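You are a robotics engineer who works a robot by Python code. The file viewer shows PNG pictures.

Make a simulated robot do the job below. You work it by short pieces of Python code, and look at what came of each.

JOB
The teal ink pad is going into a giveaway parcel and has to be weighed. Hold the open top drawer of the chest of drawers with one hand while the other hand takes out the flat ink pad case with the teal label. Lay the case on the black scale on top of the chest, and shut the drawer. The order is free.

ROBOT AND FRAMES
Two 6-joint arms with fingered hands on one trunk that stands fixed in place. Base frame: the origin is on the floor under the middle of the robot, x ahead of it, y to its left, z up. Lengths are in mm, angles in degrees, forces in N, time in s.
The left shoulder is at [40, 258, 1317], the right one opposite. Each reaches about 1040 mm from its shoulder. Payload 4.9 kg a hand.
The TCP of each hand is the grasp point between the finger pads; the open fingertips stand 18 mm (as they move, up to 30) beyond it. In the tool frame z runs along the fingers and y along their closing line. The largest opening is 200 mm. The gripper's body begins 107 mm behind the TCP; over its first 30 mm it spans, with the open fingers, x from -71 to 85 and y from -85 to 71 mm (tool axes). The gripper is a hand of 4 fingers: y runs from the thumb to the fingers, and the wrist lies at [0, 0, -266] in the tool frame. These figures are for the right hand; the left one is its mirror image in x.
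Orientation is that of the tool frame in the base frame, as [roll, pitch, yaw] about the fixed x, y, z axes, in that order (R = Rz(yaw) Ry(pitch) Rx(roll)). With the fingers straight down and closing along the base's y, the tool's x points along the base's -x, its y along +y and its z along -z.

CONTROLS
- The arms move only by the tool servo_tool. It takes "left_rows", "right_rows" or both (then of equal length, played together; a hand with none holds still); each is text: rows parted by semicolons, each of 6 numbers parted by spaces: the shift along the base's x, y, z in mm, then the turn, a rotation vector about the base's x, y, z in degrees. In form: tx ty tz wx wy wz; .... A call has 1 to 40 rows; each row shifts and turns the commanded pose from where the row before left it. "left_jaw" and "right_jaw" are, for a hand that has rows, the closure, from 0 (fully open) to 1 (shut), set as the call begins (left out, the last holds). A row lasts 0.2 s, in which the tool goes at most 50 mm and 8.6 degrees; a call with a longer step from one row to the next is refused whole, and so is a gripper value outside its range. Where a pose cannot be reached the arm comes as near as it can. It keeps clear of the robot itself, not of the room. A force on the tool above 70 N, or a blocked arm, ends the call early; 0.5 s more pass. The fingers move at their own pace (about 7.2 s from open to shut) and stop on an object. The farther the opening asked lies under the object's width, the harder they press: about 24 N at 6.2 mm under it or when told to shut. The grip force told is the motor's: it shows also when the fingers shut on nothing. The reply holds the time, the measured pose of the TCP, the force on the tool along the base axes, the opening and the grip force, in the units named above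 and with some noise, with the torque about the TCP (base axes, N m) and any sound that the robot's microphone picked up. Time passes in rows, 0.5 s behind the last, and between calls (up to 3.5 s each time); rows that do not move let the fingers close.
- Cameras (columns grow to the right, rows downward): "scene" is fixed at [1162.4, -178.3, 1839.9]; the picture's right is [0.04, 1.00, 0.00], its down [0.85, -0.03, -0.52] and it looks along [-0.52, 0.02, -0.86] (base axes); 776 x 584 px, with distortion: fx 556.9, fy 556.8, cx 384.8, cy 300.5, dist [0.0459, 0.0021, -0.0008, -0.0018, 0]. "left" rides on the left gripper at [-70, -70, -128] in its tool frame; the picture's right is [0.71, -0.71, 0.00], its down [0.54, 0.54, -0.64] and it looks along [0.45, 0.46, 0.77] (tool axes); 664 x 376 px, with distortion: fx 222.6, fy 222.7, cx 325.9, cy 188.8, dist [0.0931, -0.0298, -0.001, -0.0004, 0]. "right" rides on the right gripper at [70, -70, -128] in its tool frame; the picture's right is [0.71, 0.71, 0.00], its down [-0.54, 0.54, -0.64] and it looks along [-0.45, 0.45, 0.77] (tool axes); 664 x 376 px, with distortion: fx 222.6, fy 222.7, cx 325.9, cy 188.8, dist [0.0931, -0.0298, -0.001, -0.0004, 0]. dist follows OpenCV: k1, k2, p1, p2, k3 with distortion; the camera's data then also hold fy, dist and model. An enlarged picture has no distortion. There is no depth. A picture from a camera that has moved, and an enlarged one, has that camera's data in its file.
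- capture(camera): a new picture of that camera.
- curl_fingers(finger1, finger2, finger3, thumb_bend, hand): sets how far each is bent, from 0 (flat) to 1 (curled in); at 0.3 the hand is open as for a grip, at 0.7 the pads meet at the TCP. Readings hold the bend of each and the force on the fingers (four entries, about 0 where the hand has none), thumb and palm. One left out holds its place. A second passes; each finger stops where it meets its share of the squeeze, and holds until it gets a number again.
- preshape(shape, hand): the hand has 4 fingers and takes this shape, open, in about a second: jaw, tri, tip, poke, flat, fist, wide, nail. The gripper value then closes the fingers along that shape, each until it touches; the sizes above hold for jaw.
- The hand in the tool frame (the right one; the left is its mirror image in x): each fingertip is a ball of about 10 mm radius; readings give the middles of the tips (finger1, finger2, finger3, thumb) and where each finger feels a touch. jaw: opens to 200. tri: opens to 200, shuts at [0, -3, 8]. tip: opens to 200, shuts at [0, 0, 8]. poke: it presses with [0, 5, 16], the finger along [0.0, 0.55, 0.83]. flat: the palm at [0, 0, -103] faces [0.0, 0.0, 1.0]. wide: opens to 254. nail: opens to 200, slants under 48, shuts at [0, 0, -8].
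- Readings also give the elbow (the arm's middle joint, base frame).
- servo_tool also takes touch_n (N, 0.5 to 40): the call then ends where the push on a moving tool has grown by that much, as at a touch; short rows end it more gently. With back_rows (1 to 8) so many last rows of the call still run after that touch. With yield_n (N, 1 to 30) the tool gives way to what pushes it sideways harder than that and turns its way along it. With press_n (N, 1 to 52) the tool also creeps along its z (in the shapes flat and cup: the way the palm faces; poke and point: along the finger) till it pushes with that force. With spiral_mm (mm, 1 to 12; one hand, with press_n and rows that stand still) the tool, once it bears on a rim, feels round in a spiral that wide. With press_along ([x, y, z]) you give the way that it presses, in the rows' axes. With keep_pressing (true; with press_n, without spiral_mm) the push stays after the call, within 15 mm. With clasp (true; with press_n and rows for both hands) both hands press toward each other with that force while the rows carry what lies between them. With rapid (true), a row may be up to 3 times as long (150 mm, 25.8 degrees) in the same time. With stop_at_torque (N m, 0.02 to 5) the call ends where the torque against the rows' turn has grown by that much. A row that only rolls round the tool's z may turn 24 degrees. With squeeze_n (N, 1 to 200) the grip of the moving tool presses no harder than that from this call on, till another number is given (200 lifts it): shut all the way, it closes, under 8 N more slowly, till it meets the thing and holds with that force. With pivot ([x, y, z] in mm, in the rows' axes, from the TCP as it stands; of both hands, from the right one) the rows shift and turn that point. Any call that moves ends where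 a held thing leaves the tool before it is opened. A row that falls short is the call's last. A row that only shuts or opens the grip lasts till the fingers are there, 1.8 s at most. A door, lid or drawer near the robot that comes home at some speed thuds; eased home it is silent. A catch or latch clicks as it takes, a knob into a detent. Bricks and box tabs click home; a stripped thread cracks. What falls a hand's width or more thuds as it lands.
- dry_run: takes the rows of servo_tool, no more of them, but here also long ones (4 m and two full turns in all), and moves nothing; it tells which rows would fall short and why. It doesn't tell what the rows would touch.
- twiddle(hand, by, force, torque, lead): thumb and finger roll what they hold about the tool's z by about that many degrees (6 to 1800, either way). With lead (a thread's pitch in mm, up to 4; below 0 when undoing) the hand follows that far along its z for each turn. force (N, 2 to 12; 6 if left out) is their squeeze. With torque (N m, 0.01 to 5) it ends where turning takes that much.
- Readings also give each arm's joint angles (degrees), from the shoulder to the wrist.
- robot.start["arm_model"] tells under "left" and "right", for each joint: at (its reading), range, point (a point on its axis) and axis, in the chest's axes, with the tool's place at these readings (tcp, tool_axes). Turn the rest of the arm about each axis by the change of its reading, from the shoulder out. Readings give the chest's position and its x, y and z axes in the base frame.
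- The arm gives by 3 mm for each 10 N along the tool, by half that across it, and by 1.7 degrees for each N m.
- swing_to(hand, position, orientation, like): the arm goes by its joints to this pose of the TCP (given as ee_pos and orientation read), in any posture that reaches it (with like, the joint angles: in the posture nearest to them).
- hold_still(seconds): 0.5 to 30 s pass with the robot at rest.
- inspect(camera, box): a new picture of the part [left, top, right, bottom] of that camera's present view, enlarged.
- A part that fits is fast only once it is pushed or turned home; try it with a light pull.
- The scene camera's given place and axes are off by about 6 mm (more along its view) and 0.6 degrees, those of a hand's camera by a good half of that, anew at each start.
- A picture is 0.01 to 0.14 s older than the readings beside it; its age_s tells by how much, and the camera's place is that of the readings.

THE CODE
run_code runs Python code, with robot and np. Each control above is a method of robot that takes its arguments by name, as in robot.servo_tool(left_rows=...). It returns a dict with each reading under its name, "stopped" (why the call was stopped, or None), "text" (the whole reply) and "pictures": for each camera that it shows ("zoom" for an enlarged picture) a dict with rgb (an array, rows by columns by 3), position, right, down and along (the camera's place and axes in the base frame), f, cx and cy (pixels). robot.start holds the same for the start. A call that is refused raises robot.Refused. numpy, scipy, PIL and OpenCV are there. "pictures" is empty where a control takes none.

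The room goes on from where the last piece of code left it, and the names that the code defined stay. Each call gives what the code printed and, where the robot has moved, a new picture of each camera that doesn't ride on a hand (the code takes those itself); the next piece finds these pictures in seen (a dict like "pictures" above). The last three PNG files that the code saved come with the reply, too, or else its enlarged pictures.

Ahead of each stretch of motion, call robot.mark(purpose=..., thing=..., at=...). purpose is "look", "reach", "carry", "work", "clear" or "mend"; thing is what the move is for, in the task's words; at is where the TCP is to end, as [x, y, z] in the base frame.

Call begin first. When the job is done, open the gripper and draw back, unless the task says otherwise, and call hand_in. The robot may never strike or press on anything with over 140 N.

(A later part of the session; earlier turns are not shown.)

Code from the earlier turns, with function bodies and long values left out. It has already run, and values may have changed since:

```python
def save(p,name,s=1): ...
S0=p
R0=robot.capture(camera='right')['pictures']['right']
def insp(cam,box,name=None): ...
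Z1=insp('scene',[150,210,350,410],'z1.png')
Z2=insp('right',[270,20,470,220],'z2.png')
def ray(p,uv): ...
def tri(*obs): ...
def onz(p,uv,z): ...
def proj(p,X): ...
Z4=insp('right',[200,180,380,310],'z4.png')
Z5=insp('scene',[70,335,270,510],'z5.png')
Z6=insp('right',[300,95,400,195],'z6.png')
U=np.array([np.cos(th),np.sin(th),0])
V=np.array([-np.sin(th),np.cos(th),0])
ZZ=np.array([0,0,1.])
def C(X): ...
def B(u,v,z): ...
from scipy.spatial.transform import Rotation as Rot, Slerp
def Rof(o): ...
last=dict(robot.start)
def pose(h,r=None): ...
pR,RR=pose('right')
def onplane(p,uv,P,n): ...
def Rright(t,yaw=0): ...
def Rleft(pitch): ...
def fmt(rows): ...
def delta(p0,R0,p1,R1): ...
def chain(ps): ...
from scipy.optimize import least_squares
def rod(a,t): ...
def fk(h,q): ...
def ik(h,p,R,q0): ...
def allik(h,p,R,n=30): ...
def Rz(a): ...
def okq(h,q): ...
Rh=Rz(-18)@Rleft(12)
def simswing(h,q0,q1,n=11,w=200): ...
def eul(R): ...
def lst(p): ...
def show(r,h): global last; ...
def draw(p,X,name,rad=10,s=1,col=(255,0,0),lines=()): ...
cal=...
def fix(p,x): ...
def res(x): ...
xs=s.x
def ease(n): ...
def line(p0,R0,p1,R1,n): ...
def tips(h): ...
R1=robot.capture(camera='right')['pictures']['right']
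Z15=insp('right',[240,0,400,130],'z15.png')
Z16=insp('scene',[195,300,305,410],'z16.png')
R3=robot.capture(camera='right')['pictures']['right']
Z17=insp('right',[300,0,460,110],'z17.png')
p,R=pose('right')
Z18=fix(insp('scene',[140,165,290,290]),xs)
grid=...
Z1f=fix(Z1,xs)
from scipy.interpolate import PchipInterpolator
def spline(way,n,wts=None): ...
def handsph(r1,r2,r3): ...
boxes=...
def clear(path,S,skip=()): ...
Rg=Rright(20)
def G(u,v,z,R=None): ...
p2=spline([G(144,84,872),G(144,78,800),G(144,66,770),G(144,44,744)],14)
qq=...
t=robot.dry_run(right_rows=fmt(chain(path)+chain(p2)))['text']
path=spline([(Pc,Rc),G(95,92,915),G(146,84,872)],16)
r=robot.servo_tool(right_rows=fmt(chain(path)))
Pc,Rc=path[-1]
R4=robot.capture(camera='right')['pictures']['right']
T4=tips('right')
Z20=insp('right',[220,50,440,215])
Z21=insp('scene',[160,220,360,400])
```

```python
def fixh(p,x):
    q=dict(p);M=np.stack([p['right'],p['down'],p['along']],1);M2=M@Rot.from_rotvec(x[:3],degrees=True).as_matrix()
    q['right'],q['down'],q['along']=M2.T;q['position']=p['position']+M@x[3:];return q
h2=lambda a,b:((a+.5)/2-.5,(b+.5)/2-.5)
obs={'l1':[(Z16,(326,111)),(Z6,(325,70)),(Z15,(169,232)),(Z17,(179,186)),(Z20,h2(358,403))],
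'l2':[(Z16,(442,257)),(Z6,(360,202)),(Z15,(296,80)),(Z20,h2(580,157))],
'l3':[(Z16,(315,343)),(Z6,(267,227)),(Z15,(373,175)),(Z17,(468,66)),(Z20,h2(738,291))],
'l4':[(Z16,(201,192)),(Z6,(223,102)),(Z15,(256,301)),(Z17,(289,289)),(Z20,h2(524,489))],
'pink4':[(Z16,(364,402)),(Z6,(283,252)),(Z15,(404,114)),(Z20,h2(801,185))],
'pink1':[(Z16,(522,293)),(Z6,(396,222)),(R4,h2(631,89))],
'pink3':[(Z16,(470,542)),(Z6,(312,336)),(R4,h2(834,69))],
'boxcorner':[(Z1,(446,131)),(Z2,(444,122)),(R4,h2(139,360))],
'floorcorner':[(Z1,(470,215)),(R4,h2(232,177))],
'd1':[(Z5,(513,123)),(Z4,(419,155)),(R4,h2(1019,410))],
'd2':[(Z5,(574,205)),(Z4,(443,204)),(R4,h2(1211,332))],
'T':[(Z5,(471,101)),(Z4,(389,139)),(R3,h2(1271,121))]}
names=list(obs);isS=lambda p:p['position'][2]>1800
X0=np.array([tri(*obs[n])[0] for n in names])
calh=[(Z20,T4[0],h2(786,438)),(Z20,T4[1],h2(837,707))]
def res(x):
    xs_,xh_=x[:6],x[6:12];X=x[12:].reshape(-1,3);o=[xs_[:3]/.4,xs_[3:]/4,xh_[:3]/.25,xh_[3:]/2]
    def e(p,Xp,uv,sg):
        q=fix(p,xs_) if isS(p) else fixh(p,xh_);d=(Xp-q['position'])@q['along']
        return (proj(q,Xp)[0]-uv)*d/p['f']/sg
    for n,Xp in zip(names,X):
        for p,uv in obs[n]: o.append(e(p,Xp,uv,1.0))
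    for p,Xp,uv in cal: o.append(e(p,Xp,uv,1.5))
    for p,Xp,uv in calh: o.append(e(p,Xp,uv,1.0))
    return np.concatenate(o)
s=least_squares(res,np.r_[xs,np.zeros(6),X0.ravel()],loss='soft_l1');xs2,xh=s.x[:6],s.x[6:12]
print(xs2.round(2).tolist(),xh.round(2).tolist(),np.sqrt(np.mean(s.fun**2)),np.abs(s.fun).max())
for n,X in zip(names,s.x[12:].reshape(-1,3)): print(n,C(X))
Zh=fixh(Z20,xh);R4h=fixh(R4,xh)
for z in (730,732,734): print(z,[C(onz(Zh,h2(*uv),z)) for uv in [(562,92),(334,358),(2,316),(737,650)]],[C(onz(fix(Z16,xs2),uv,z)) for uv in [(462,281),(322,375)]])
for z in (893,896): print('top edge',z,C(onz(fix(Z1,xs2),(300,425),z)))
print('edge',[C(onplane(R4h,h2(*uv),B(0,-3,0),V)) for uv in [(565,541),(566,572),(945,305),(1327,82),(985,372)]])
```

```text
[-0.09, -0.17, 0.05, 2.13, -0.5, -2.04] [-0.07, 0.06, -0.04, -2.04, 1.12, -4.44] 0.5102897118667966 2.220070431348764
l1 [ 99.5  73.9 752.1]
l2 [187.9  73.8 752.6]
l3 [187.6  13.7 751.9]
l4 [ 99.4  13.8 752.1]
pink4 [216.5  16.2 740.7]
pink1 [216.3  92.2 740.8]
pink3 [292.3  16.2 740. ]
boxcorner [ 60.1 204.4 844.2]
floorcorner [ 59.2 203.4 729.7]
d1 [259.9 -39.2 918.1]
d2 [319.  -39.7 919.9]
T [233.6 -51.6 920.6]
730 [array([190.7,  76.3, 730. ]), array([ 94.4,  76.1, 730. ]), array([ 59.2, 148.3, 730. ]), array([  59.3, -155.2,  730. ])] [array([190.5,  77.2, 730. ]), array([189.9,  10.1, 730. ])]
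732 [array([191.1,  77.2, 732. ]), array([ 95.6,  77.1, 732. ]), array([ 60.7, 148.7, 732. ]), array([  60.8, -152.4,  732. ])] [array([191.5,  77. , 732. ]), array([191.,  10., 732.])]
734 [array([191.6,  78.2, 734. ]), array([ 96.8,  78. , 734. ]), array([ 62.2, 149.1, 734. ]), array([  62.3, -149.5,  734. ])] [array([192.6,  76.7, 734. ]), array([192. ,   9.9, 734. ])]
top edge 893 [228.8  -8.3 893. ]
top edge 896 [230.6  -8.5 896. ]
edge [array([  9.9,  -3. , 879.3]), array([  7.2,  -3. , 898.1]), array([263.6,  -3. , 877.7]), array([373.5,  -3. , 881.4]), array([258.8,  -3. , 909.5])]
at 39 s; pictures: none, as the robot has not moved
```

```python
def G(u,v,z,R=None):
    R=Rg if R is None else R
    return (B(u,v,z)-R@np.array([-32,0,8.8]),R)
def evenspline(way,n):
    global ease
    e0=ease;ease=lambda n:np.linspace(0,1,n+1)
    try: return spline(way,n)
    finally: ease=e0
p2=evenspline([pose('right'),G(144.5,77,800),G(144,66,770),G(143.7,44,745)],28);print(clear(p2,handsph(30,50,94)))
robot.mark(purpose='reach',thing='ink pad case with the teal label',at=lst(p2[-1][0]))
r=robot.servo_tool(right_rows=fmt(chain(p2)),touch_n=4,squeeze_n=12);show(r,'right');show(r,'left')
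R5=robot.capture(camera='right')['pictures']['right'];draw(fixh(R5,xh),tips('right'),'r2.png',s=2)
Z21=insp('scene',[170,250,350,400]);draw(fix(Z21,xs2),tips('right'),'z21.png')
```

```text
{('f2', 'top'): (np.float64(8.9), 19), ('f3', 'side'): (np.float64(6.7), 28), ('cam', 'panel'): (np.float64(16.0), 20), ('cam', 'boxfront'): (np.float64(17.9), 24), ('f1', 'floor'): (np.float64(3.8), 28), ('f3', 'floor'): (np.float64(3.8), 28), ('f2', 'floor'): (np.float64(20.9), 28), ('body', 'top'): (np.float64(23.1), 28)}
stopped None t 45.1 | tcp(chest) [176.7  47.8 755.3] ori [159.8, 0.0, 37.5] F [0.3, -0.2, -0.5] T [-0.03, -0.04, -0.01] w 56.9 g 0.1
  bend [0.62, 0.54, 0.36, 0.98] ff [0.0, 0.1, 0.0, 0.1, 0.1, 0.0] q [17.0, 15.5, 0.0, 80.4, 31.4, -102.2, 81.3]
  tips [[30.0, 0.0, 8.9], [0.5, 50.0, 8.0], [-94.1, 0.5, 8.7], [-0.9, 35.3, -47.4]]
  tips(chest) [[206.8, 44.7, 746.9], [177.3, -1.9, 765.1], [82.7, 44.1, 747.3], [175.9, 31.0, 812.0]]
stopped None t 45.1 | tcp(chest) [430.2 267.5 786.9] ori [-107.0, 43.7, -172.6] F [7.7, -7.5, 0.6] T [-0.04, 0.02, -0.02] w 14.0 g 13.7
  bend [0.71, 0.71, 0.69, 0.67] ff [10.8, 8.8, 13.3, 0.0, 14.0, 0.0] q [32.4, -11.3, 0.0, 34.3, 97.7, -68.6, 44.9]
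  tips [[-6.1, 0.0, 5.6], [-0.5, 10.6, 6.0], [14.8, 1.9, 5.9], [-0.1, -13.9, 5.5]]
  tips(chest) [[432.3, 260.1, 789.9], [436.3, 260.9, 778.6], [420.5, 267.2, 774.1], [418.6, 263.4, 795.4]]
at 45 s; pictures: scene, r2.png, z21.png
```

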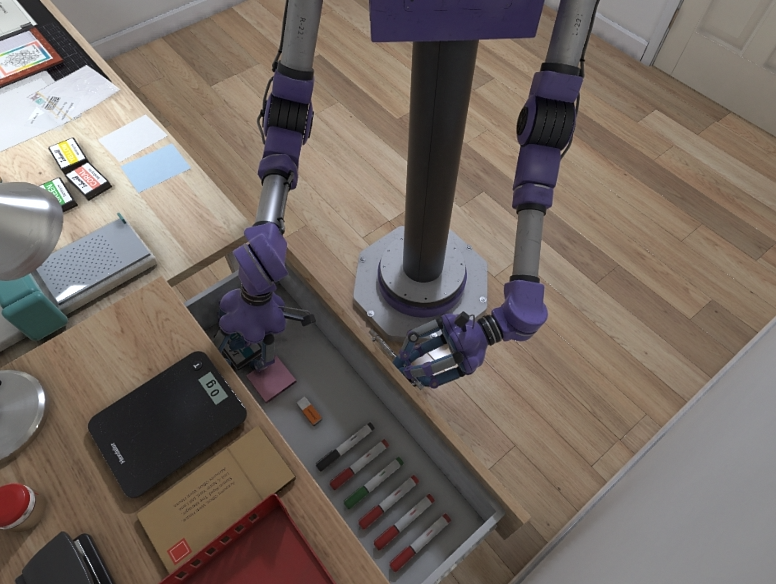

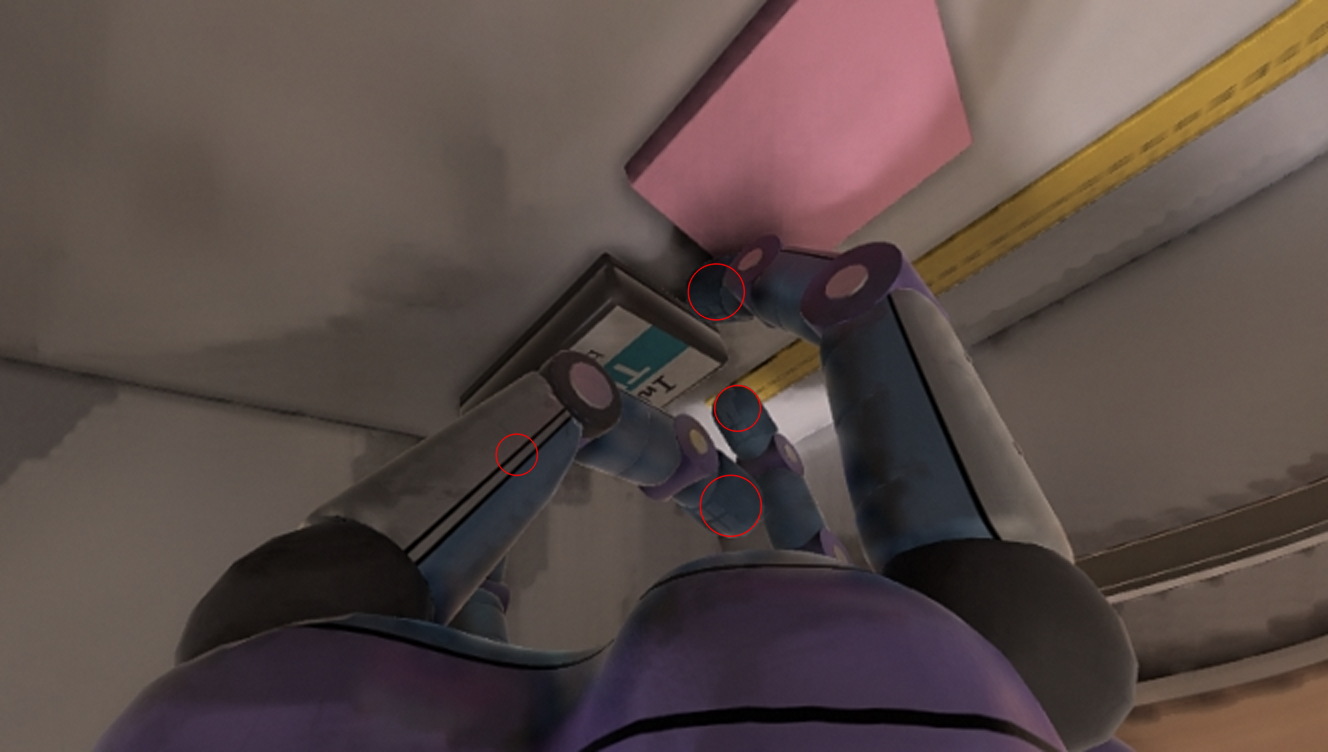

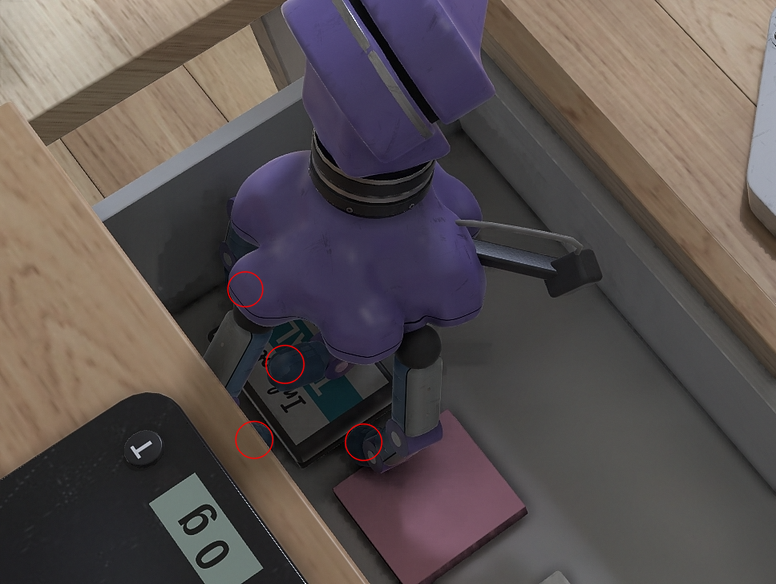

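```python
R5h=fixh(R5,xh);print('label corner',C(onz(R5h,h2(616,305),752.2)),'base corner',C(onz(R5h,h2(605,253),732)))
d=-1*U-0.5*V-2.5*ZZ
r=robot.servo_tool(right_rows=fmt([np.r_[d,0,0,0]]),touch_n=3);show(r,'right')
robot.mark(purpose='reach',thing='ink pad case with the teal label',at=lst(pose('right')[0]))
r=robot.curl_fingers(finger1=0.68,finger3=0.425,hand='right');show(r,'right');print(r['text'])
R5=robot.capture(camera='right')['pictures']['right'];draw(fixh(R5,xh),tips('right'),'r2.png',s=2)
Z=insp('right',[260,100,420,220],'z.png')
```

```text
label corner [184.9  75.1 752.2] base corner [188.5  78.1 732. ]
stopped None t 45.8 | tcp(chest) [175.4  47.8 752.2] ori [159.8, 0.0, 37.5] F [-0.7, -1.6, 0.1] T [-0.02, -0.01, -0.02] w 56.7 g 0.0
  bend [0.62, 0.54, 0.36, 0.99] ff [0.3, 0.1, 0.0, 0.0, 0.1, 0.1] q [16.8, 15.6, 0.0, 80.3, 31.3, -101.6, 81.1]
  tips [[29.5, -0.1, 8.1], [0.5, 50.0, 8.0], [-94.1, 0.5, 8.7], [-0.9, 35.3, -47.4]]
  tips(chest) [[204.9, 45.1, 744.6], [176.0, -1.9, 762.0], [81.3, 44.2, 744.2], [174.5, 31.0, 808.9]]
stopped None t 47.2 | tcp(chest) [175.5  47.9 752.6] ori [159.8, 0.0, 37.5] F [-1.0, 0.1, 1.4] T [0.03, -0.07, 0.0] w 57.7 g 3.4
  bend [0.62, 0.54, 0.4, 0.98] ff [3.5, 0.0, 3.5, 0.0, 0.0, 0.0] q [16.8, 15.7, 0.0, 80.4, 31.4, -101.7, 81.1]
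  tips [[27.4, 0.5, 10.1], [0.5, 50.0, 8.0], [-84.4, -0.6, 8.5], [-0.9, 35.3, -47.4]]
  tips(chest) [[202.9, 44.0, 743.3], [176.0, -1.8, 762.4], [91.1, 45.4, 744.4], [174.6, 31.1, 809.3]]
clock: 47.2
left_ee_pos: [697.9, -129.6, 787.1]
left_orientation: [-107.0, 43.7, -172.7]
left_force: [9.2, -9.1, -0.1]
left_mean force: [7.46, -8.98, -0.04]
left_torque: [-0.03, -0.06, -0.03]
left_width: 14.1
left_gripper_force: 13.4
left_shape: jaw
left_bend: [0.72, 0.71, 0.69, 0.67]
left_finger forces: [11.4, 9.6, 12.8, 0.0, 11.0, 0.0]
left_fingertips: [[-5.7, 0.9, 5.5], [1.1, 9.6, 5.5], [14.3, 0.6, 6.0], [-0.2, -13.0, 4.4]]
left_touch: [[-4.2, 0.0, 0.0], [0.3, 9.7, -2.7], [11.9, -2.4, 2.3], [2.6, -8.6, 1.8]]
left_joint angles: [32.4, -11.4, 0.0, 34.3, 97.6, -68.5, 44.8]
left_elbow: [264.7, 187.6, 1028.4]
right_ee_pos: [628.7, -458.4, 752.6]
right_orientation: [159.8, 0.0, 37.5]
right_force: [-1.0, 0.1, 1.4]
right_mean force: [0.02, -0.19, 0.6]
right_torque: [0.03, -0.07, 0.0]
right_width: 57.7
right_gripper_force: 3.4
right_shape: fingers
right_bend: [0.62, 0.54, 0.4, 0.98]
right_finger forces: [3.5, 0.0, 3.5, 0.0, 0.0, 0.0]
right_fingertips: [[27.4, 0.5, 10.1], [0.5, 50.0, 8.0], [-84.4, -0.6, 8.5], [-0.9, 35.3, -47.4]]
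right_touch: [[20.1, -0.8, 11.6], -, [-77.3, 0.5, 8.6], -]
right_joint angles: [16.8, 15.7, 0.0, 80.4, 31.4, -101.7, 81.1]
right_elbow: [175.4, -357.0, 979.9]
chest position: [1.5, -0.3, 1316.7]
chest axes: [[1.0, -0.0001, -0.0004], [0.0001, 1.0, 0.0003], [0.0004, -0.0003, 1.0]]
at 47 s; pictures: scene, r2.png, z.png
```

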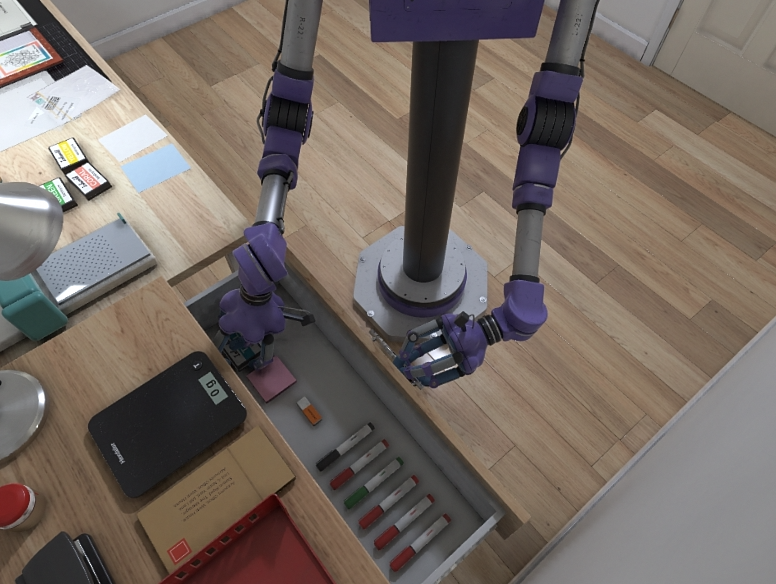

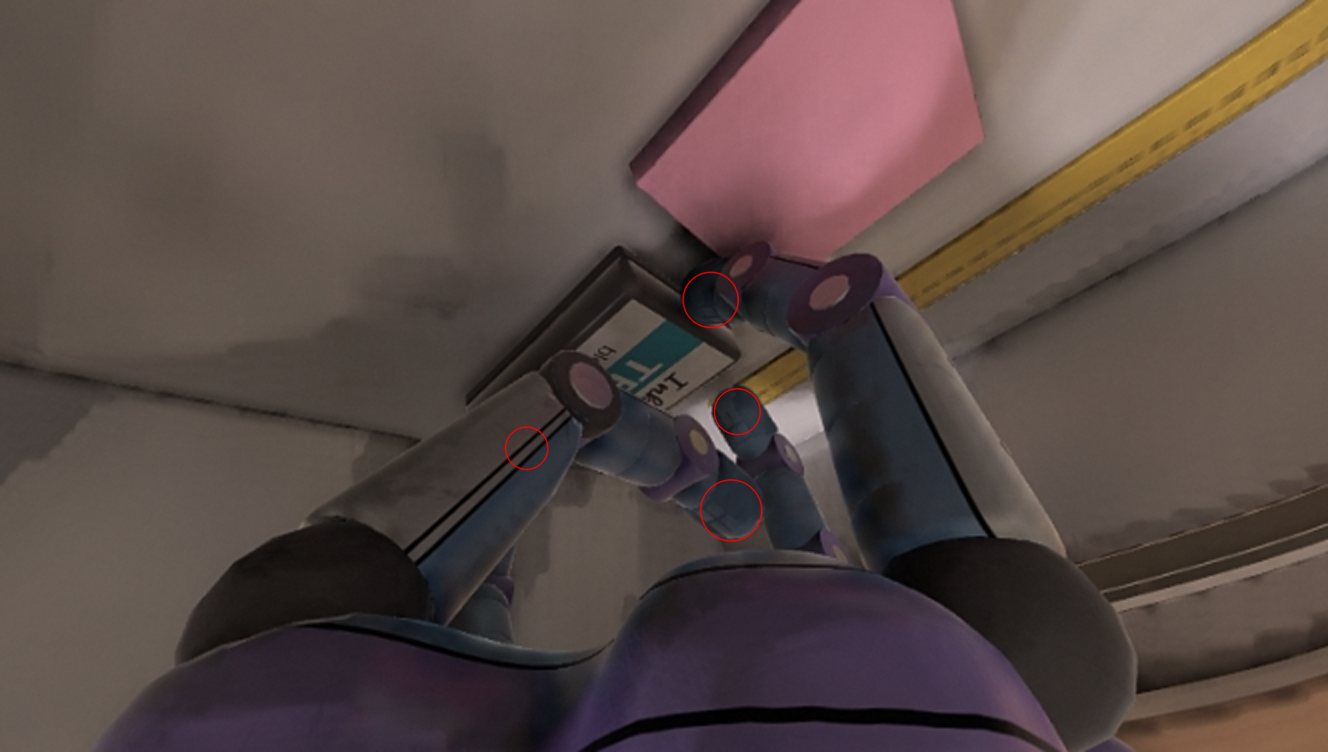

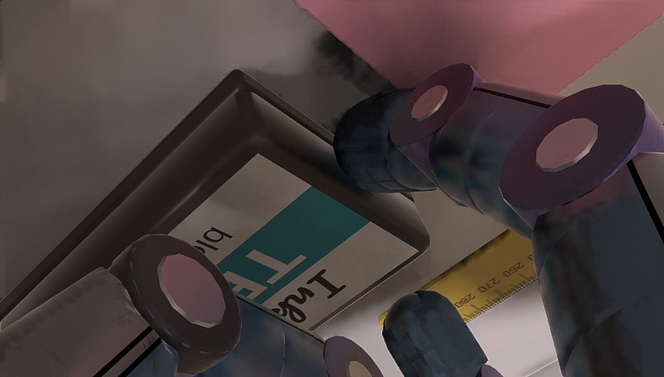

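```python
r=robot.servo_tool(right_rows='0 0 0 0 0 0',squeeze_n=24);show(r,'right')
if min(r['right_finger forces'][0],r['right_finger forces'][2])<5.5:
    r=robot.curl_fingers(finger1=0.70,finger3=0.47,hand='right');show(r,'right')
print(r.get('right_touch'))
```

```text
stopped None t 47.9 | tcp(chest) [175.4  47.9 752.7] ori [159.8, -0.1, 37.6] F [-0.4, -0.1, 3.2] T [0.03, -0.04, 0.02] w 59.1 g 4.6
  bend [0.62, 0.54, 0.41, 0.99] ff [5.6, 0.0, 5.2, 0.1, 0.0, 0.1] q [16.7, 15.7, 0.0, 80.4, 31.4, -101.7, 81.1]
  tips [[27.7, -0.5, 10.9], [0.5, 50.0, 8.0], [-82.9, 0.9, 7.2], [0.0, 33.9, -49.2]]
  tips(chest) [[203.1, 44.7, 742.3], [176.0, -1.7, 762.5], [92.5, 44.3, 746.1], [175.3, 33.1, 810.6]]
stopped None t 49.2 | tcp(chest) [176.7  46.8 754.3] ori [159.8, -0.2, 37.6] F [-1.7, 1.3, 5.8] T [0.13, -0.12, 0.05] w 60.3 g 8.0
  bend [0.61, 0.54, 0.41, 1.0] ff [8.7, 0.1, 6.9, 0.1, 0.0, 0.0] q [16.7, 15.8, 0.0, 80.7, 31.6, -101.7, 81.2]
  tips [[27.6, -0.1, 12.0], [0.5, 50.0, 8.0], [-82.0, -0.8, 7.3], [0.0, 33.9, -49.2]]
  tips(chest) [[204.3, 42.9, 743.1], [177.3, -2.9, 764.1], [94.7, 44.8, 746.9], [176.5, 32.0, 812.2]]
[[23.1, -0.6, 14.3], None, [-75.7, -0.3, 8.6], None]
at 49 s; pictures: scene
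```

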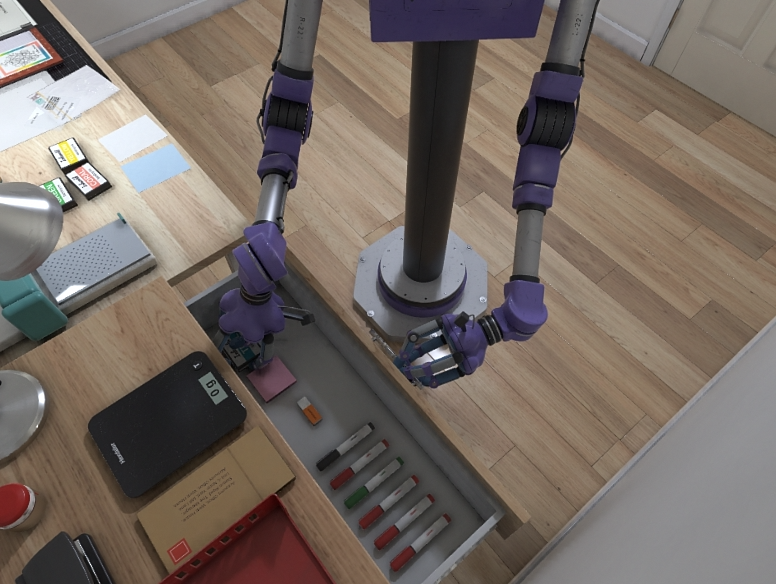

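```python
P0=B(175.4,47.8,752.3)
def Q(du,dv,dz,R=None): return (P0+du*U+dv*V+dz*ZZ,Rg if R is None else R)
path=spline([Q(0,0,0),Q(0,3,10),Q(1,22,28)],8);print(clear(path,handsph(27,50,84)))
robot.mark(purpose='carry',thing='ink pad case with the teal label, to the black scale',at=lst(B(310,-120,940)))
r=robot.servo_tool(right_rows=fmt(chain(path)));show(r,'right');print(r.get('right_touch'));Pc,Rc=path[-1]
R6=robot.capture(camera='right')['pictures']['right'];draw(fixh(R6,xh),tips('right'),'r2.png',s=2)
Z22=insp('right',[260,100,420,220],'z.png')
Z23=insp('scene',[190,270,330,390],'z21.png')
```

```text
{('f1', 'floor'): (np.float64(2.8), 0), ('f2', 'top'): (np.float64(6.1), 5), ('f2', 'floor'): (np.float64(19.9), 0), ('body', 'top'): (np.float64(23.8), 0), ('f3', 'side'): (np.float64(12.2), 0), ('f3', 'floor'): (np.float64(2.8), 0), ('cam', 'boxfront'): (np.float64(22.6), 8), ('cam', 'panel'): (np.float64(16.7), 8)}
stopped None t 51.2 | tcp(chest) [177.5  70.3 781.5] ori [160.0, 0.1, 37.6] F [-0.3, 0.4, 0.0] T [-0.04, -0.01, -0.01] w 62.6 g 5.2
  bend [0.6, 0.54, 0.42, 1.0] ff [5.6, 0.1, 5.6, 0.0, 0.1, 0.0] q [15.1, 14.7, 0.0, 87.1, 33.8, -108.7, 85.0]
  tips [[31.7, -0.9, 13.2], [0.5, 50.0, 8.0], [-80.0, -0.5, 8.5], [0.0, 33.9, -49.2]]
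  tips(chest) [[209.1, 66.7, 768.7], [178.1, 20.5, 791.1], [97.5, 67.5, 773.5], [177.6, 55.2, 839.3]]
[[22.6, -1.8, 12.8], None, [-72.9, -0.1, 8.3], None]
at 51 s; pictures: scene, r2.png, z.png, z21.png
```

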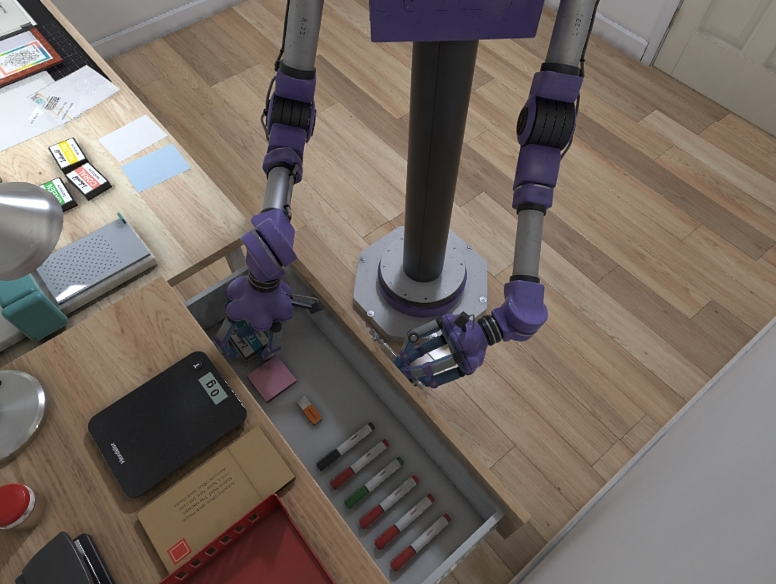

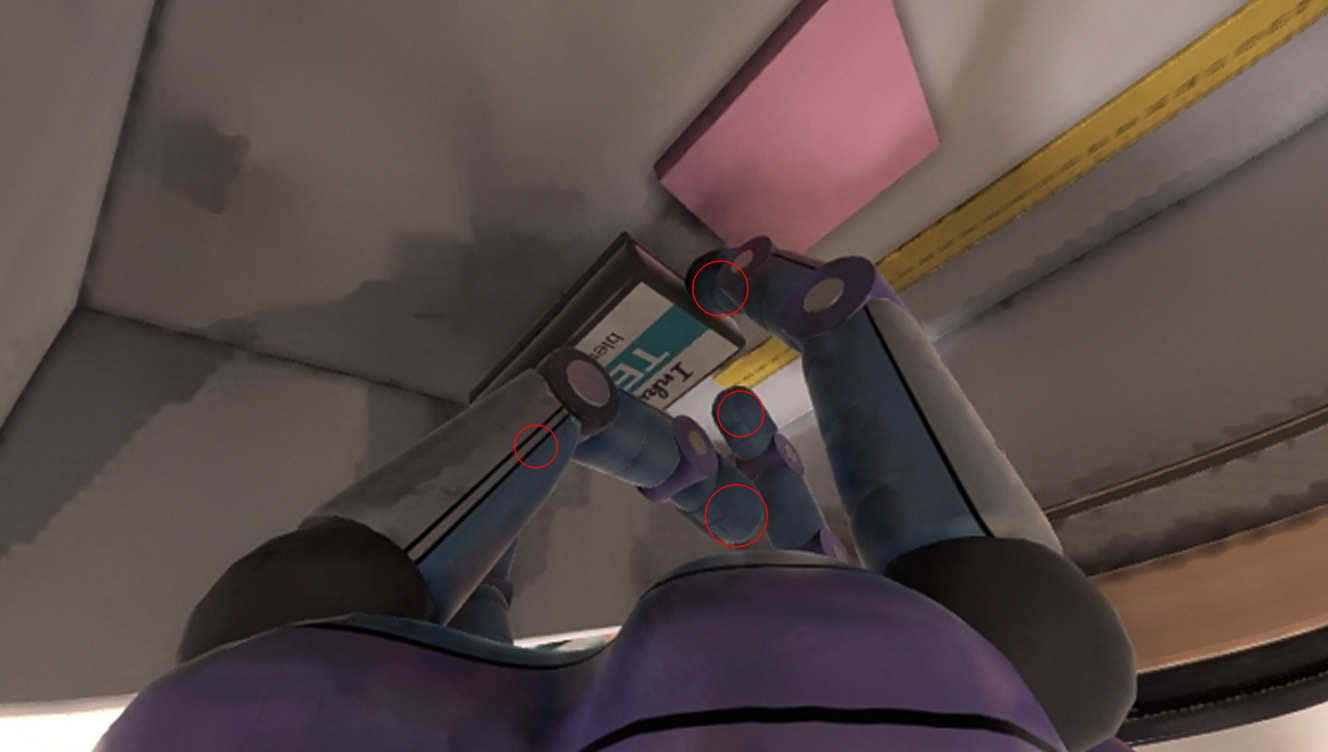

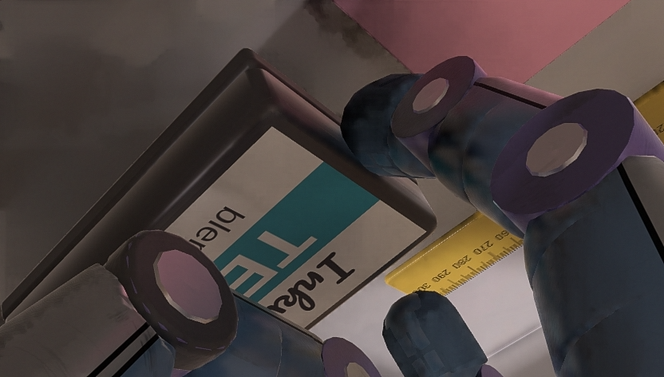

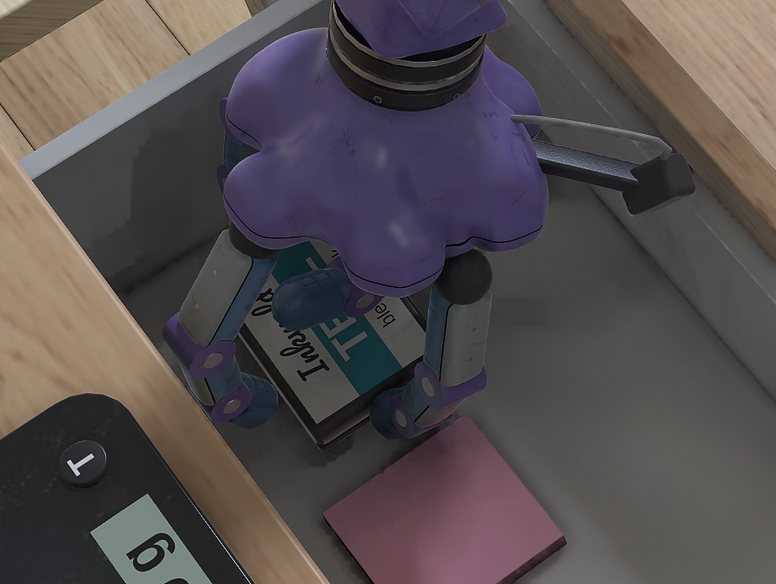

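```python
cc=np.array([-24,0,11.])
def K(u,v,z,R): return (B(u,v,z)-R@cc,R)
Rlev=Rot.from_rotvec(-2.0*V,degrees=True).as_matrix()@Rg;print('x axis z',Rlev[2,0])
Rp=Rz(30)@Rlev
way=[(Pc,Rc),K(156,79,805,Rg),K(175,82,900,Rg),K(215,45,962,Rz(10)@Rlev),K(265,-80,970,Rz(24)@Rlev),K(287,-140,946,Rp)]
path=spline(way,30)
S=handsph(31,50,80)+[('case',cc+Rg.T@(a*U+b*V-12*ZZ),1) for a in (-48,48) for b in (-34,34)]
print(clear(path,S));qq=np.array(last['right_joint angles']);mn=1e9;ok=True
for w in path+[K(287,-140,925,Rp)]:
    qq,e=ik('right',*w,qq);ok&=e<1
    mn=min(mn,proj(S0,np.array([w[0]+w[1]@c for _,c,_ in S]+list(fk('right',qq)[2][3:])))[:,0].min())
print(qq,ok,'leftmost px',mn)
t=robot.dry_run(right_rows=fmt(chain(path+[K(287,-140,925,Rp)])))['text'];print(t)
if ok and mn>90 and 'every row' in t and min(v[0] for v in clear(path,S).values())>4:
    robot.mark(purpose='carry',thing='ink pad case with the teal label, to the black scale',at=lst(K(287,-140,931,Rp)[0]))
    r=robot.servo_tool(right_rows=fmt(chain(path)));show(r,'right');print(r.get('right_touch'));Pc,Rc=path[-1];show(r,'left')
    R7=robot.capture(camera='right')['pictures']['right'];draw(fixh(R7,xh),tips('right'),'r2.png',s=2)
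    Z24=insp('scene',[70,335,270,510],'z21.png')
```

```text
x axis z 0.03489949670250097
{('f2', 'top'): (np.float64(8.5), 2), ('f3', 'side'): (np.float64(15.4), 0), ('cam', 'boxfront'): (np.float64(22.6), 0), ('cam', 'panel'): (np.float64(16.2), 2), ('case', 'floor'): (np.float64(25.0), 0), ('case', 'scale'): (np.float64(12.3), 30), ('f3', 'scale'): (np.float64(17.9), 30), ('f1', 'scale'): (np.float64(21.7), 30)}
[ 61.7  18.6   0.   32.9  34.9 -90.2  34. ] True leftmost px 117.1026640497015
every row is in reach
right fingertips at the last pose, as now bent (base frame): [[853.0, -488.0, 925.0], [884.0, -535.0, 946.0], [810.0, -591.0, 926.0], [851.0, -523.0, 994.0]]
stopped None t 57.6 | tcp(chest) [ 306.1 -125.3  957.5] ori [159.9, -1.9, 67.8] F [-0.3, -0.2, -0.4] T [0.03, -0.02, 0.0] w 62.6 g 5.6
  bend [0.6, 0.54, 0.42, 1.0] ff [5.6, 0.0, 5.5, 0.0, 0.0, 0.1] q [62.0, 18.8, 0.0, 35.4, 36.4, -93.9, 35.2]
  tips [[31.7, -0.9, 13.2], [0.5, 50.0, 8.0], [-80.0, -0.5, 8.5], [0.0, 33.9, -49.2]]
  tips(chest) [[335.7, -112.2, 945.9], [331.4, -168.1, 967.2], [238.6, -167.7, 946.7], [312.0, -139.1, 1015.3]]
[[23.3, -0.6, 12.3], None, [-72.4, -0.2, 8.1], None]
stopped None t 57.6 | tcp(chest) [430.7 267.3 787.3] ori [-107.1, 43.8, -172.6] F [9.0, -8.1, 0.8] T [0.0, -0.03, -0.03] w 12.9 g 14.3
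  bend [0.72, 0.71, 0.69, 0.67] ff [15.8, 10.2, 9.2, 0.0, 0.0, 0.1] q [32.4, -11.3, 0.0, 34.3, 97.7, -68.6, 44.8]
  tips [[-4.3, 1.1, 4.8], [1.0, 10.4, 4.8], [15.2, 1.1, 6.7], [-0.2, -13.0, 4.4]]
  tips(chest) [[432.7, 261.2, 788.5], [436.1, 262.4, 778.4], [419.9, 266.4, 774.6], [420.1, 264.1, 795.5]]
at 58 s; pictures: scene, r2.png, z21.png
```

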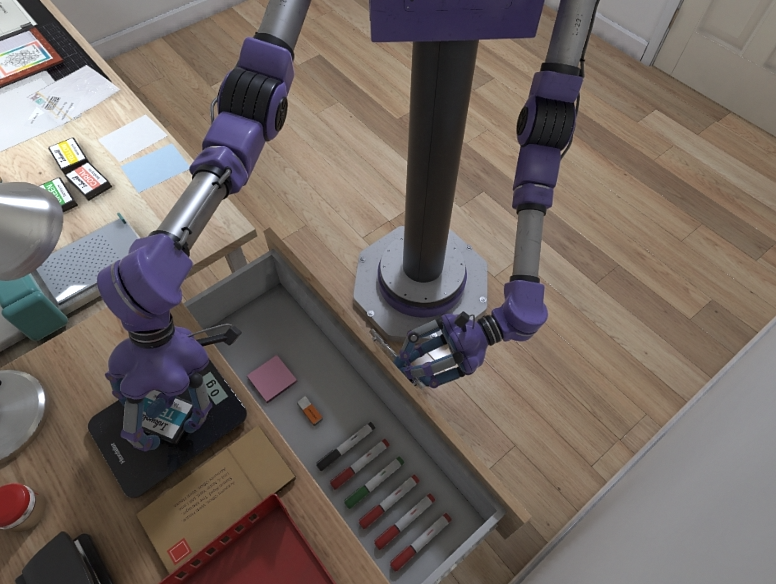

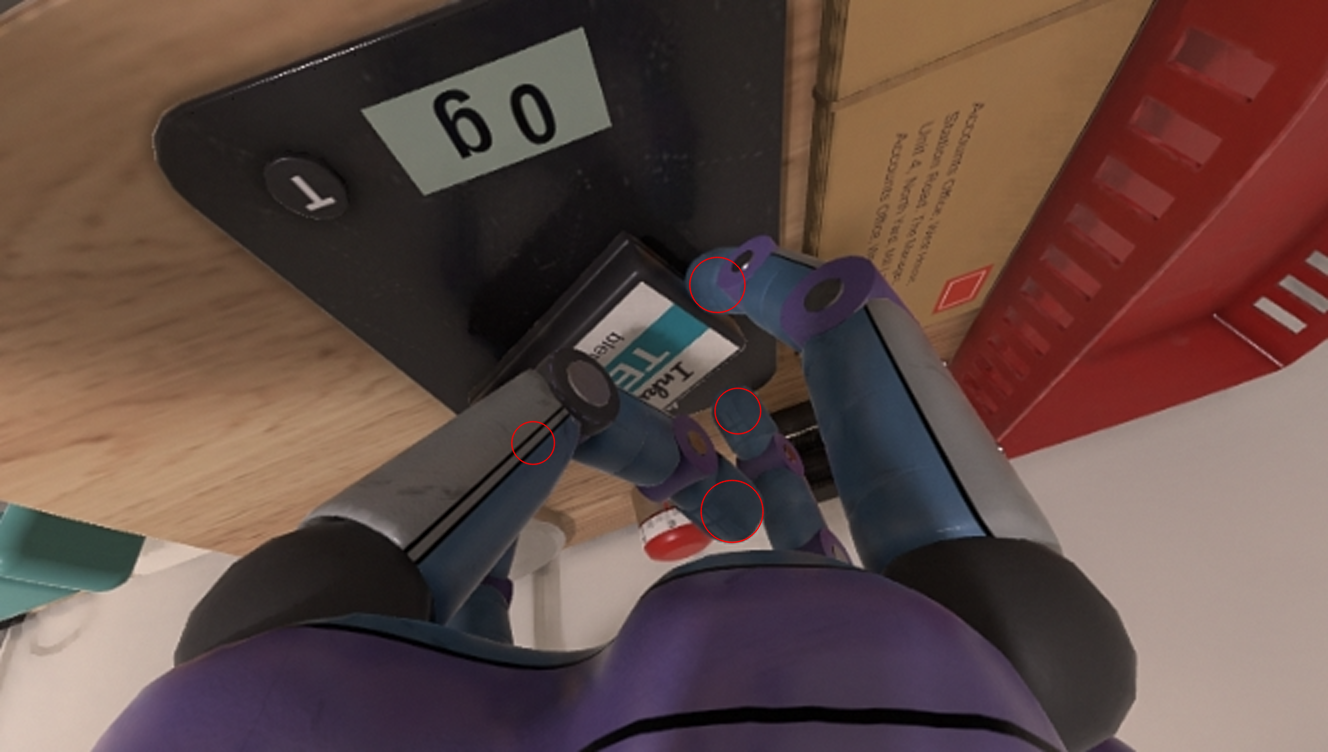

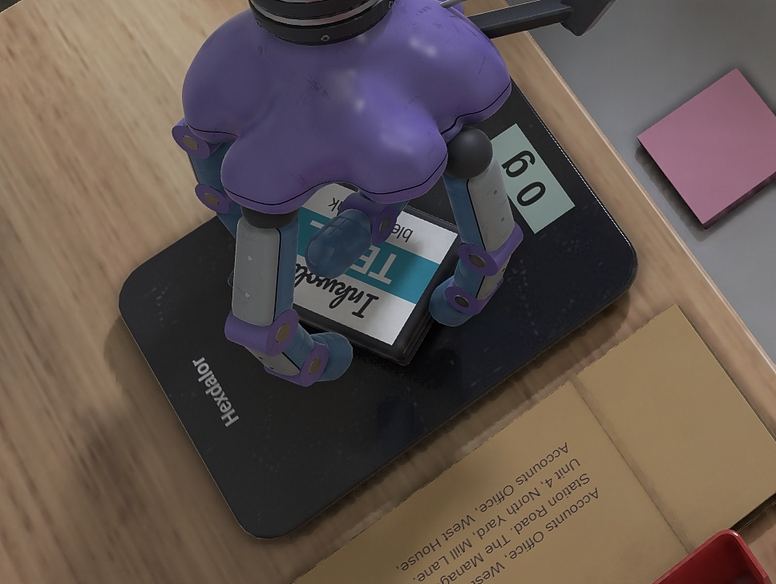

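```python
robot.mark(purpose='carry',thing='ink pad case with the teal label, onto the black scale',at=lst(K(287,-140,931,Rp)[0]))
r=robot.servo_tool(right_rows=fmt([[0,0,-d,0,0,0] for d in [3,3,3,2,1.5,1.5,1.5,1.5,1.5,1.5,1.5]]),touch_n=1.5);show(r,'right')
Z24=insp('scene',[70,335,270,510],'z21.png')
R7=robot.capture(camera='right')['pictures']['right'];save(R7,'r2.png',2)
```

```text
stopped stopped in row 8 (right hand): the force on the tool changed by as much as was asked; the commanded pose now lies on the row's line, as far along as the tool got t 59.7 | tcp(chest) [ 306.6 -125.4  942.6] ori [159.9, -1.9, 67.8] F [0.5, 0.1, 0.1] T [0.07, -0.05, 0.0] w 62.2 g 5.6
  bend [0.6, 0.54, 0.42, 1.0] ff [5.8, 0.0, 5.6, 0.0, 0.0, 0.0] q [61.9, 18.7, 0.0, 33.6, 35.3, -91.3, 34.1]
  tips [[31.9, -0.4, 12.6], [0.5, 50.0, 8.0], [-80.0, -0.5, 8.5], [0.0, 33.9, -49.2]]
  tips(chest) [[336.4, -112.5, 931.7], [331.9, -168.2, 952.3], [239.1, -167.8, 931.8], [312.5, -139.2, 1000.4]]
at 60 s; pictures: scene, z21.png, r2.png
```

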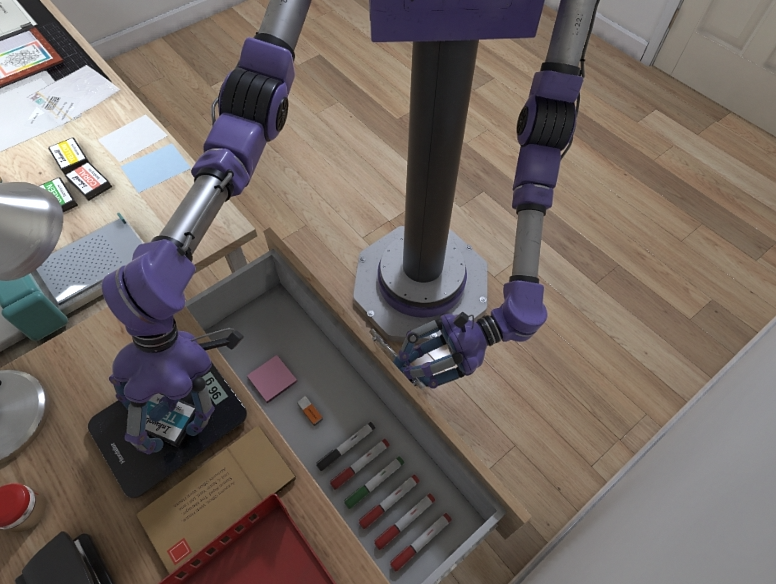

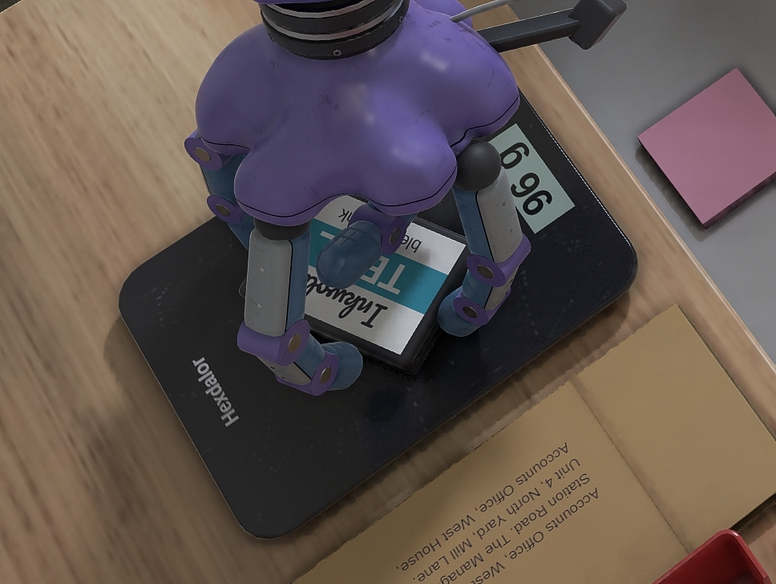

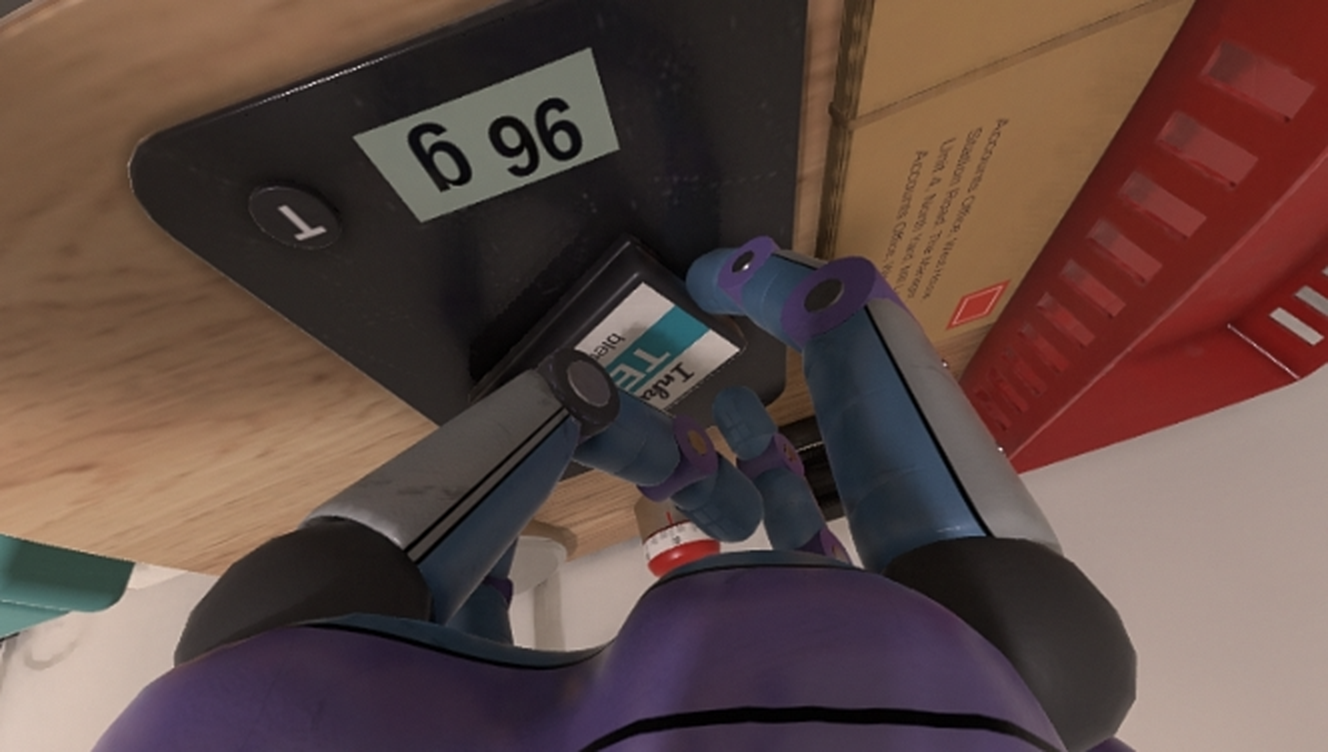

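```python
qn=np.array(last['right_joint angles'])
t2=np.array([0,110,8.]);t3=np.array([-95,0,8.])
def pushpose(u,vt,z2,R):
    a,b=R@t2,R@t3;v=vt-min(a@V,b@V);return B(u,v,z2-a[2]),R
for tilt in (25,35,45):
    yaw=np.degrees(np.arctan(110*np.cos(np.radians(tilt))/95));R=Rright(tilt,yaw)
    for u in (110,140,170):
        o=[]
        for vt,z2 in ((258,895+(R@(t2-t3))[2]),(258,845),(6,845)):
            q,e=ik('right',*pushpose(u,vt,z2,R),[0,5,0,110,30,-120,30]);o.append((q.round().tolist(),round(e)))
        P=pushpose(u,258,845,R)[0]
        print(tilt,round(yaw),u,C(P+R@t2).round(),C(P+R@t3).round(),o)
```

```text
25 46 110 [185. 258. 845.] [ 47. 258. 799.] [([-20.0, 3.0, 0.0, 143.0, 41.0, -121.0, 50.0], 0), ([-26.0, 2.0, 0.0, 133.0, 28.0, -98.0, 37.0], 0), ([-5.0, 41.0, 0.0, 103.0, 59.0, -85.0, 40.0], 0)]
25 46 140 [215. 258. 845.] [ 77. 258. 799.] [([-16.0, -9.0, 0.0, 140.0, 33.0, -121.0, 40.0], 0), ([-22.0, -5.0, 0.0, 130.0, 24.0, -99.0, 33.0], 0), ([0.0, 34.0, 0.0, 101.0, 56.0, -89.0, 39.0], 0)]
25 46 170 [245. 258. 845.] [107. 258. 799.] [([-12.0, -17.0, 0.0, 136.0, 24.0, -119.0, 34.0], 0), ([-19.0, -11.0, 0.0, 126.0, 19.0, -99.0, 30.0], 0), ([5.0, 29.0, 0.0, 98.0, 52.0, -92.0, 38.0], 0)]
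35 43 110 [175. 258. 845.] [ 44. 258. 782.] [([-28.0, -5.0, 0.0, 144.0, 22.0, -97.0, 34.0], 8), ([-34.0, -2.0, 0.0, 131.0, 14.0, -74.0, 29.0], 0), ([-12.0, 40.0, 0.0, 105.0, 45.0, -67.0, 41.0], 0)]
35 43 140 [205. 258. 845.] [ 74. 258. 782.] [([-25.0, -18.0, 0.0, 142.0, 15.0, -96.0, 23.0], 0), ([-30.0, -9.0, 0.0, 129.0, 11.0, -75.0, 25.0], 0), ([-7.0, 34.0, 0.0, 103.0, 43.0, -71.0, 39.0], 0)]
35 43 170 [235. 258. 845.] [104. 258. 782.] [([-21.0, -23.0, 0.0, 139.0, 11.0, -95.0, 20.0], 4), ([-26.0, -15.0, 0.0, 126.0, 7.0, -75.0, 22.0], 0), ([-2.0, 28.0, 0.0, 100.0, 40.0, -74.0, 36.0], 0)]
45 39 110 [163. 258. 845.] [ 40. 258. 767.] [([-38.0, -19.0, 0.0, 144.0, 5.0, -69.0, 17.0], 6), ([-39.0, -8.0, 0.0, 127.0, -2.0, -51.0, 26.0], 0), ([-16.0, 36.0, 0.0, 105.0, 26.0, -52.0, 45.0], 0)]
45 39 140 [193. 258. 845.] [ 70. 258. 767.] [([-34.0, -23.0, 0.0, 142.0, 5.0, -71.0, 13.0], 6), ([-35.0, -13.0, 0.0, 125.0, -3.0, -51.0, 22.0], 0), ([-12.0, 30.0, 0.0, 103.0, 26.0, -55.0, 42.0], 0)]
45 39 170 [223. 258. 845.] [100. 258. 767.] [([-29.0, -23.0, 0.0, 139.0, 6.0, -74.0, 15.0], 16), ([-32.0, -18.0, 0.0, 122.0, -5.0, -52.0, 19.0], 0), ([-7.0, 25.0, 0.0, 100.0, 24.0, -58.0, 39.0], 0)]
at 60 s; pictures: none, as the robot has not moved
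```

```python
robot.mark(purpose='clear',thing='ink pad case on the black scale',at=lst(pose('right')[0]+40*ZZ))
r=robot.curl_fingers(finger1=0.56,finger2=0.3,finger3=0.3,hand='right');show(r,'right')
Z24=insp('scene',[70,335,270,510],'z21.png')
t3=np.array([-110,0,8.]);Rq=Rright(25,np.degrees(np.arctan(np.cos(np.radians(25)))));dz=(Rq@(t2-t3))[2]
p,R=pose('right')
way=[(p,R),(p+42*ZZ+12*V-6*U,R),(B(215,110,975),Rright(24,37)),pushpose(125,212,912+dz,Rq),pushpose(116,252,890+dz,Rq),pushpose(116,258,850+dz,Rq),pushpose(122,255,842,Rq)]
pathR=spline(way,36);S=handsph(45,110,110);print(clear(pathR,S))
qq=np.array(last['right_joint angles'])
for i,w in enumerate(pathR):
    qq,e=ik('right',*w,qq)
    if i%3==0: print(C(w[0]),qq,round(e,1))
endp=pushpose(122,2,842,Rq)
print(robot.dry_run(right_rows=fmt(chain(pathR+[endp])))['text'])
pl,Rl=pose('left');rowsL=[np.zeros(6)]*9+chain(line(pl,Rl,pl-170*Rh[:,2],Rl,14))+[np.zeros(6)]*13
print(robot.dry_run(right_rows=fmt(chain(pathR)),left_rows=fmt(rowsL))['text'])
```

```text
stopped None t 61.0 | tcp(chest) [ 306.7 -125.6  942.5] ori [160.0, -1.7, 67.7] F [0.1, 0.0, 0.3] T [0.01, 0.0, -0.01] w 66.3 g 0.0
  bend [0.55, 0.36, 0.34, 1.0] ff [0.1, 0.1, 0.1, 0.1, 0.0, 0.0] q [62.0, 18.7, 0.0, 33.4, 35.2, -91.2, 34.1]
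  tips [[45.9, -0.6, 8.9], [0.9, 94.4, 10.3], [-99.7, -0.3, 9.9], [0.7, 33.1, -47.6]]
  tips(chest) [[347.8, -104.4, 935.3], [353.4, -205.1, 965.1], [222.4, -178.4, 930.1], [313.3, -138.9, 998.5]]
{('f1', 'scale'): (np.float64(7.3), 0), ('f3', 'scale'): (np.float64(2.7), 0), ('f3', 'panel'): (np.float64(10.0), 36), ('f2', 'panel'): (np.float64(10.0), 36)}
[ 306.7 -125.6  942.5] [ 62.3  18.5   0.   32.7  34.7 -90.8  33.9] 0.0
[ 305.2 -122.8  958.7] [ 61.4  18.8   0.   36.6  36.7 -94.8  35.9] 0.0
[ 299.6 -111.4  984.5] [  58.6   19.3    0.    45.3   41.  -102.7   40.5] 0.0
[286.6 -78.9 983.9] [  50.4   19.9    0.    59.8   47.  -110.8   46.7] 0.0
[264.5 -18.2 981.9] [  38.7   20.7    0.    79.5   54.6 -120.5   55.3] 0.0
[235.3  60.4 978.3] [  26.4   21.2    0.    99.1   61.3 -128.9   64.1] 0.0
[203.8 133.4 972.2] [  15.9   21.4    0.   114.3   65.8 -134.4   70.9] 0.0
[166.5 199.2 955. ] [   4.4   22.6    0.   126.8   66.3 -133.7   73.1] 0.0
[134.5 261.6 930.5] [  -7.3   18.6    0.   136.1   58.5 -129.8   69.1] 0.0
[116.6 323.7 903.1] [ -18.3   -2.3    0.   141.7   36.1 -122.2   49.1] 0.0
[116.1 334.4 852.2] [ -23.7   -6.5    0.   137.6   25.7 -107.6   39.1] 0.0
[119.8 333.1 815.9] [-25.   -5.8   0.  133.   22.5 -99.8  36.7] 0.0
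[122.  331.4 802.8] [-25.   -5.3   0.  131.   21.7 -97.3  36.2] 0.0
every row is in reach
right fingertips at the last pose, as now bent (base frame): [[579.0, -422.0, 796.0], [656.0, -483.0, 836.0], [553.0, -565.0, 795.0], [577.0, -468.0, 862.0]]
every row is in reach
left fingertips at the last pose, as now bent (base frame): [[649.0, 25.0, 824.0], [650.0, 27.0, 815.0], [635.0, 22.0, 812.0], [638.0, 19.0, 830.0]]
right fingertips at the last pose, as now bent (base frame): [[425.0, -221.0, 796.0], [502.0, -282.0, 836.0], [399.0, -364.0, 795.0], [424.0, -267.0, 862.0]]
at 61 s; pictures: scene, z21.png
```

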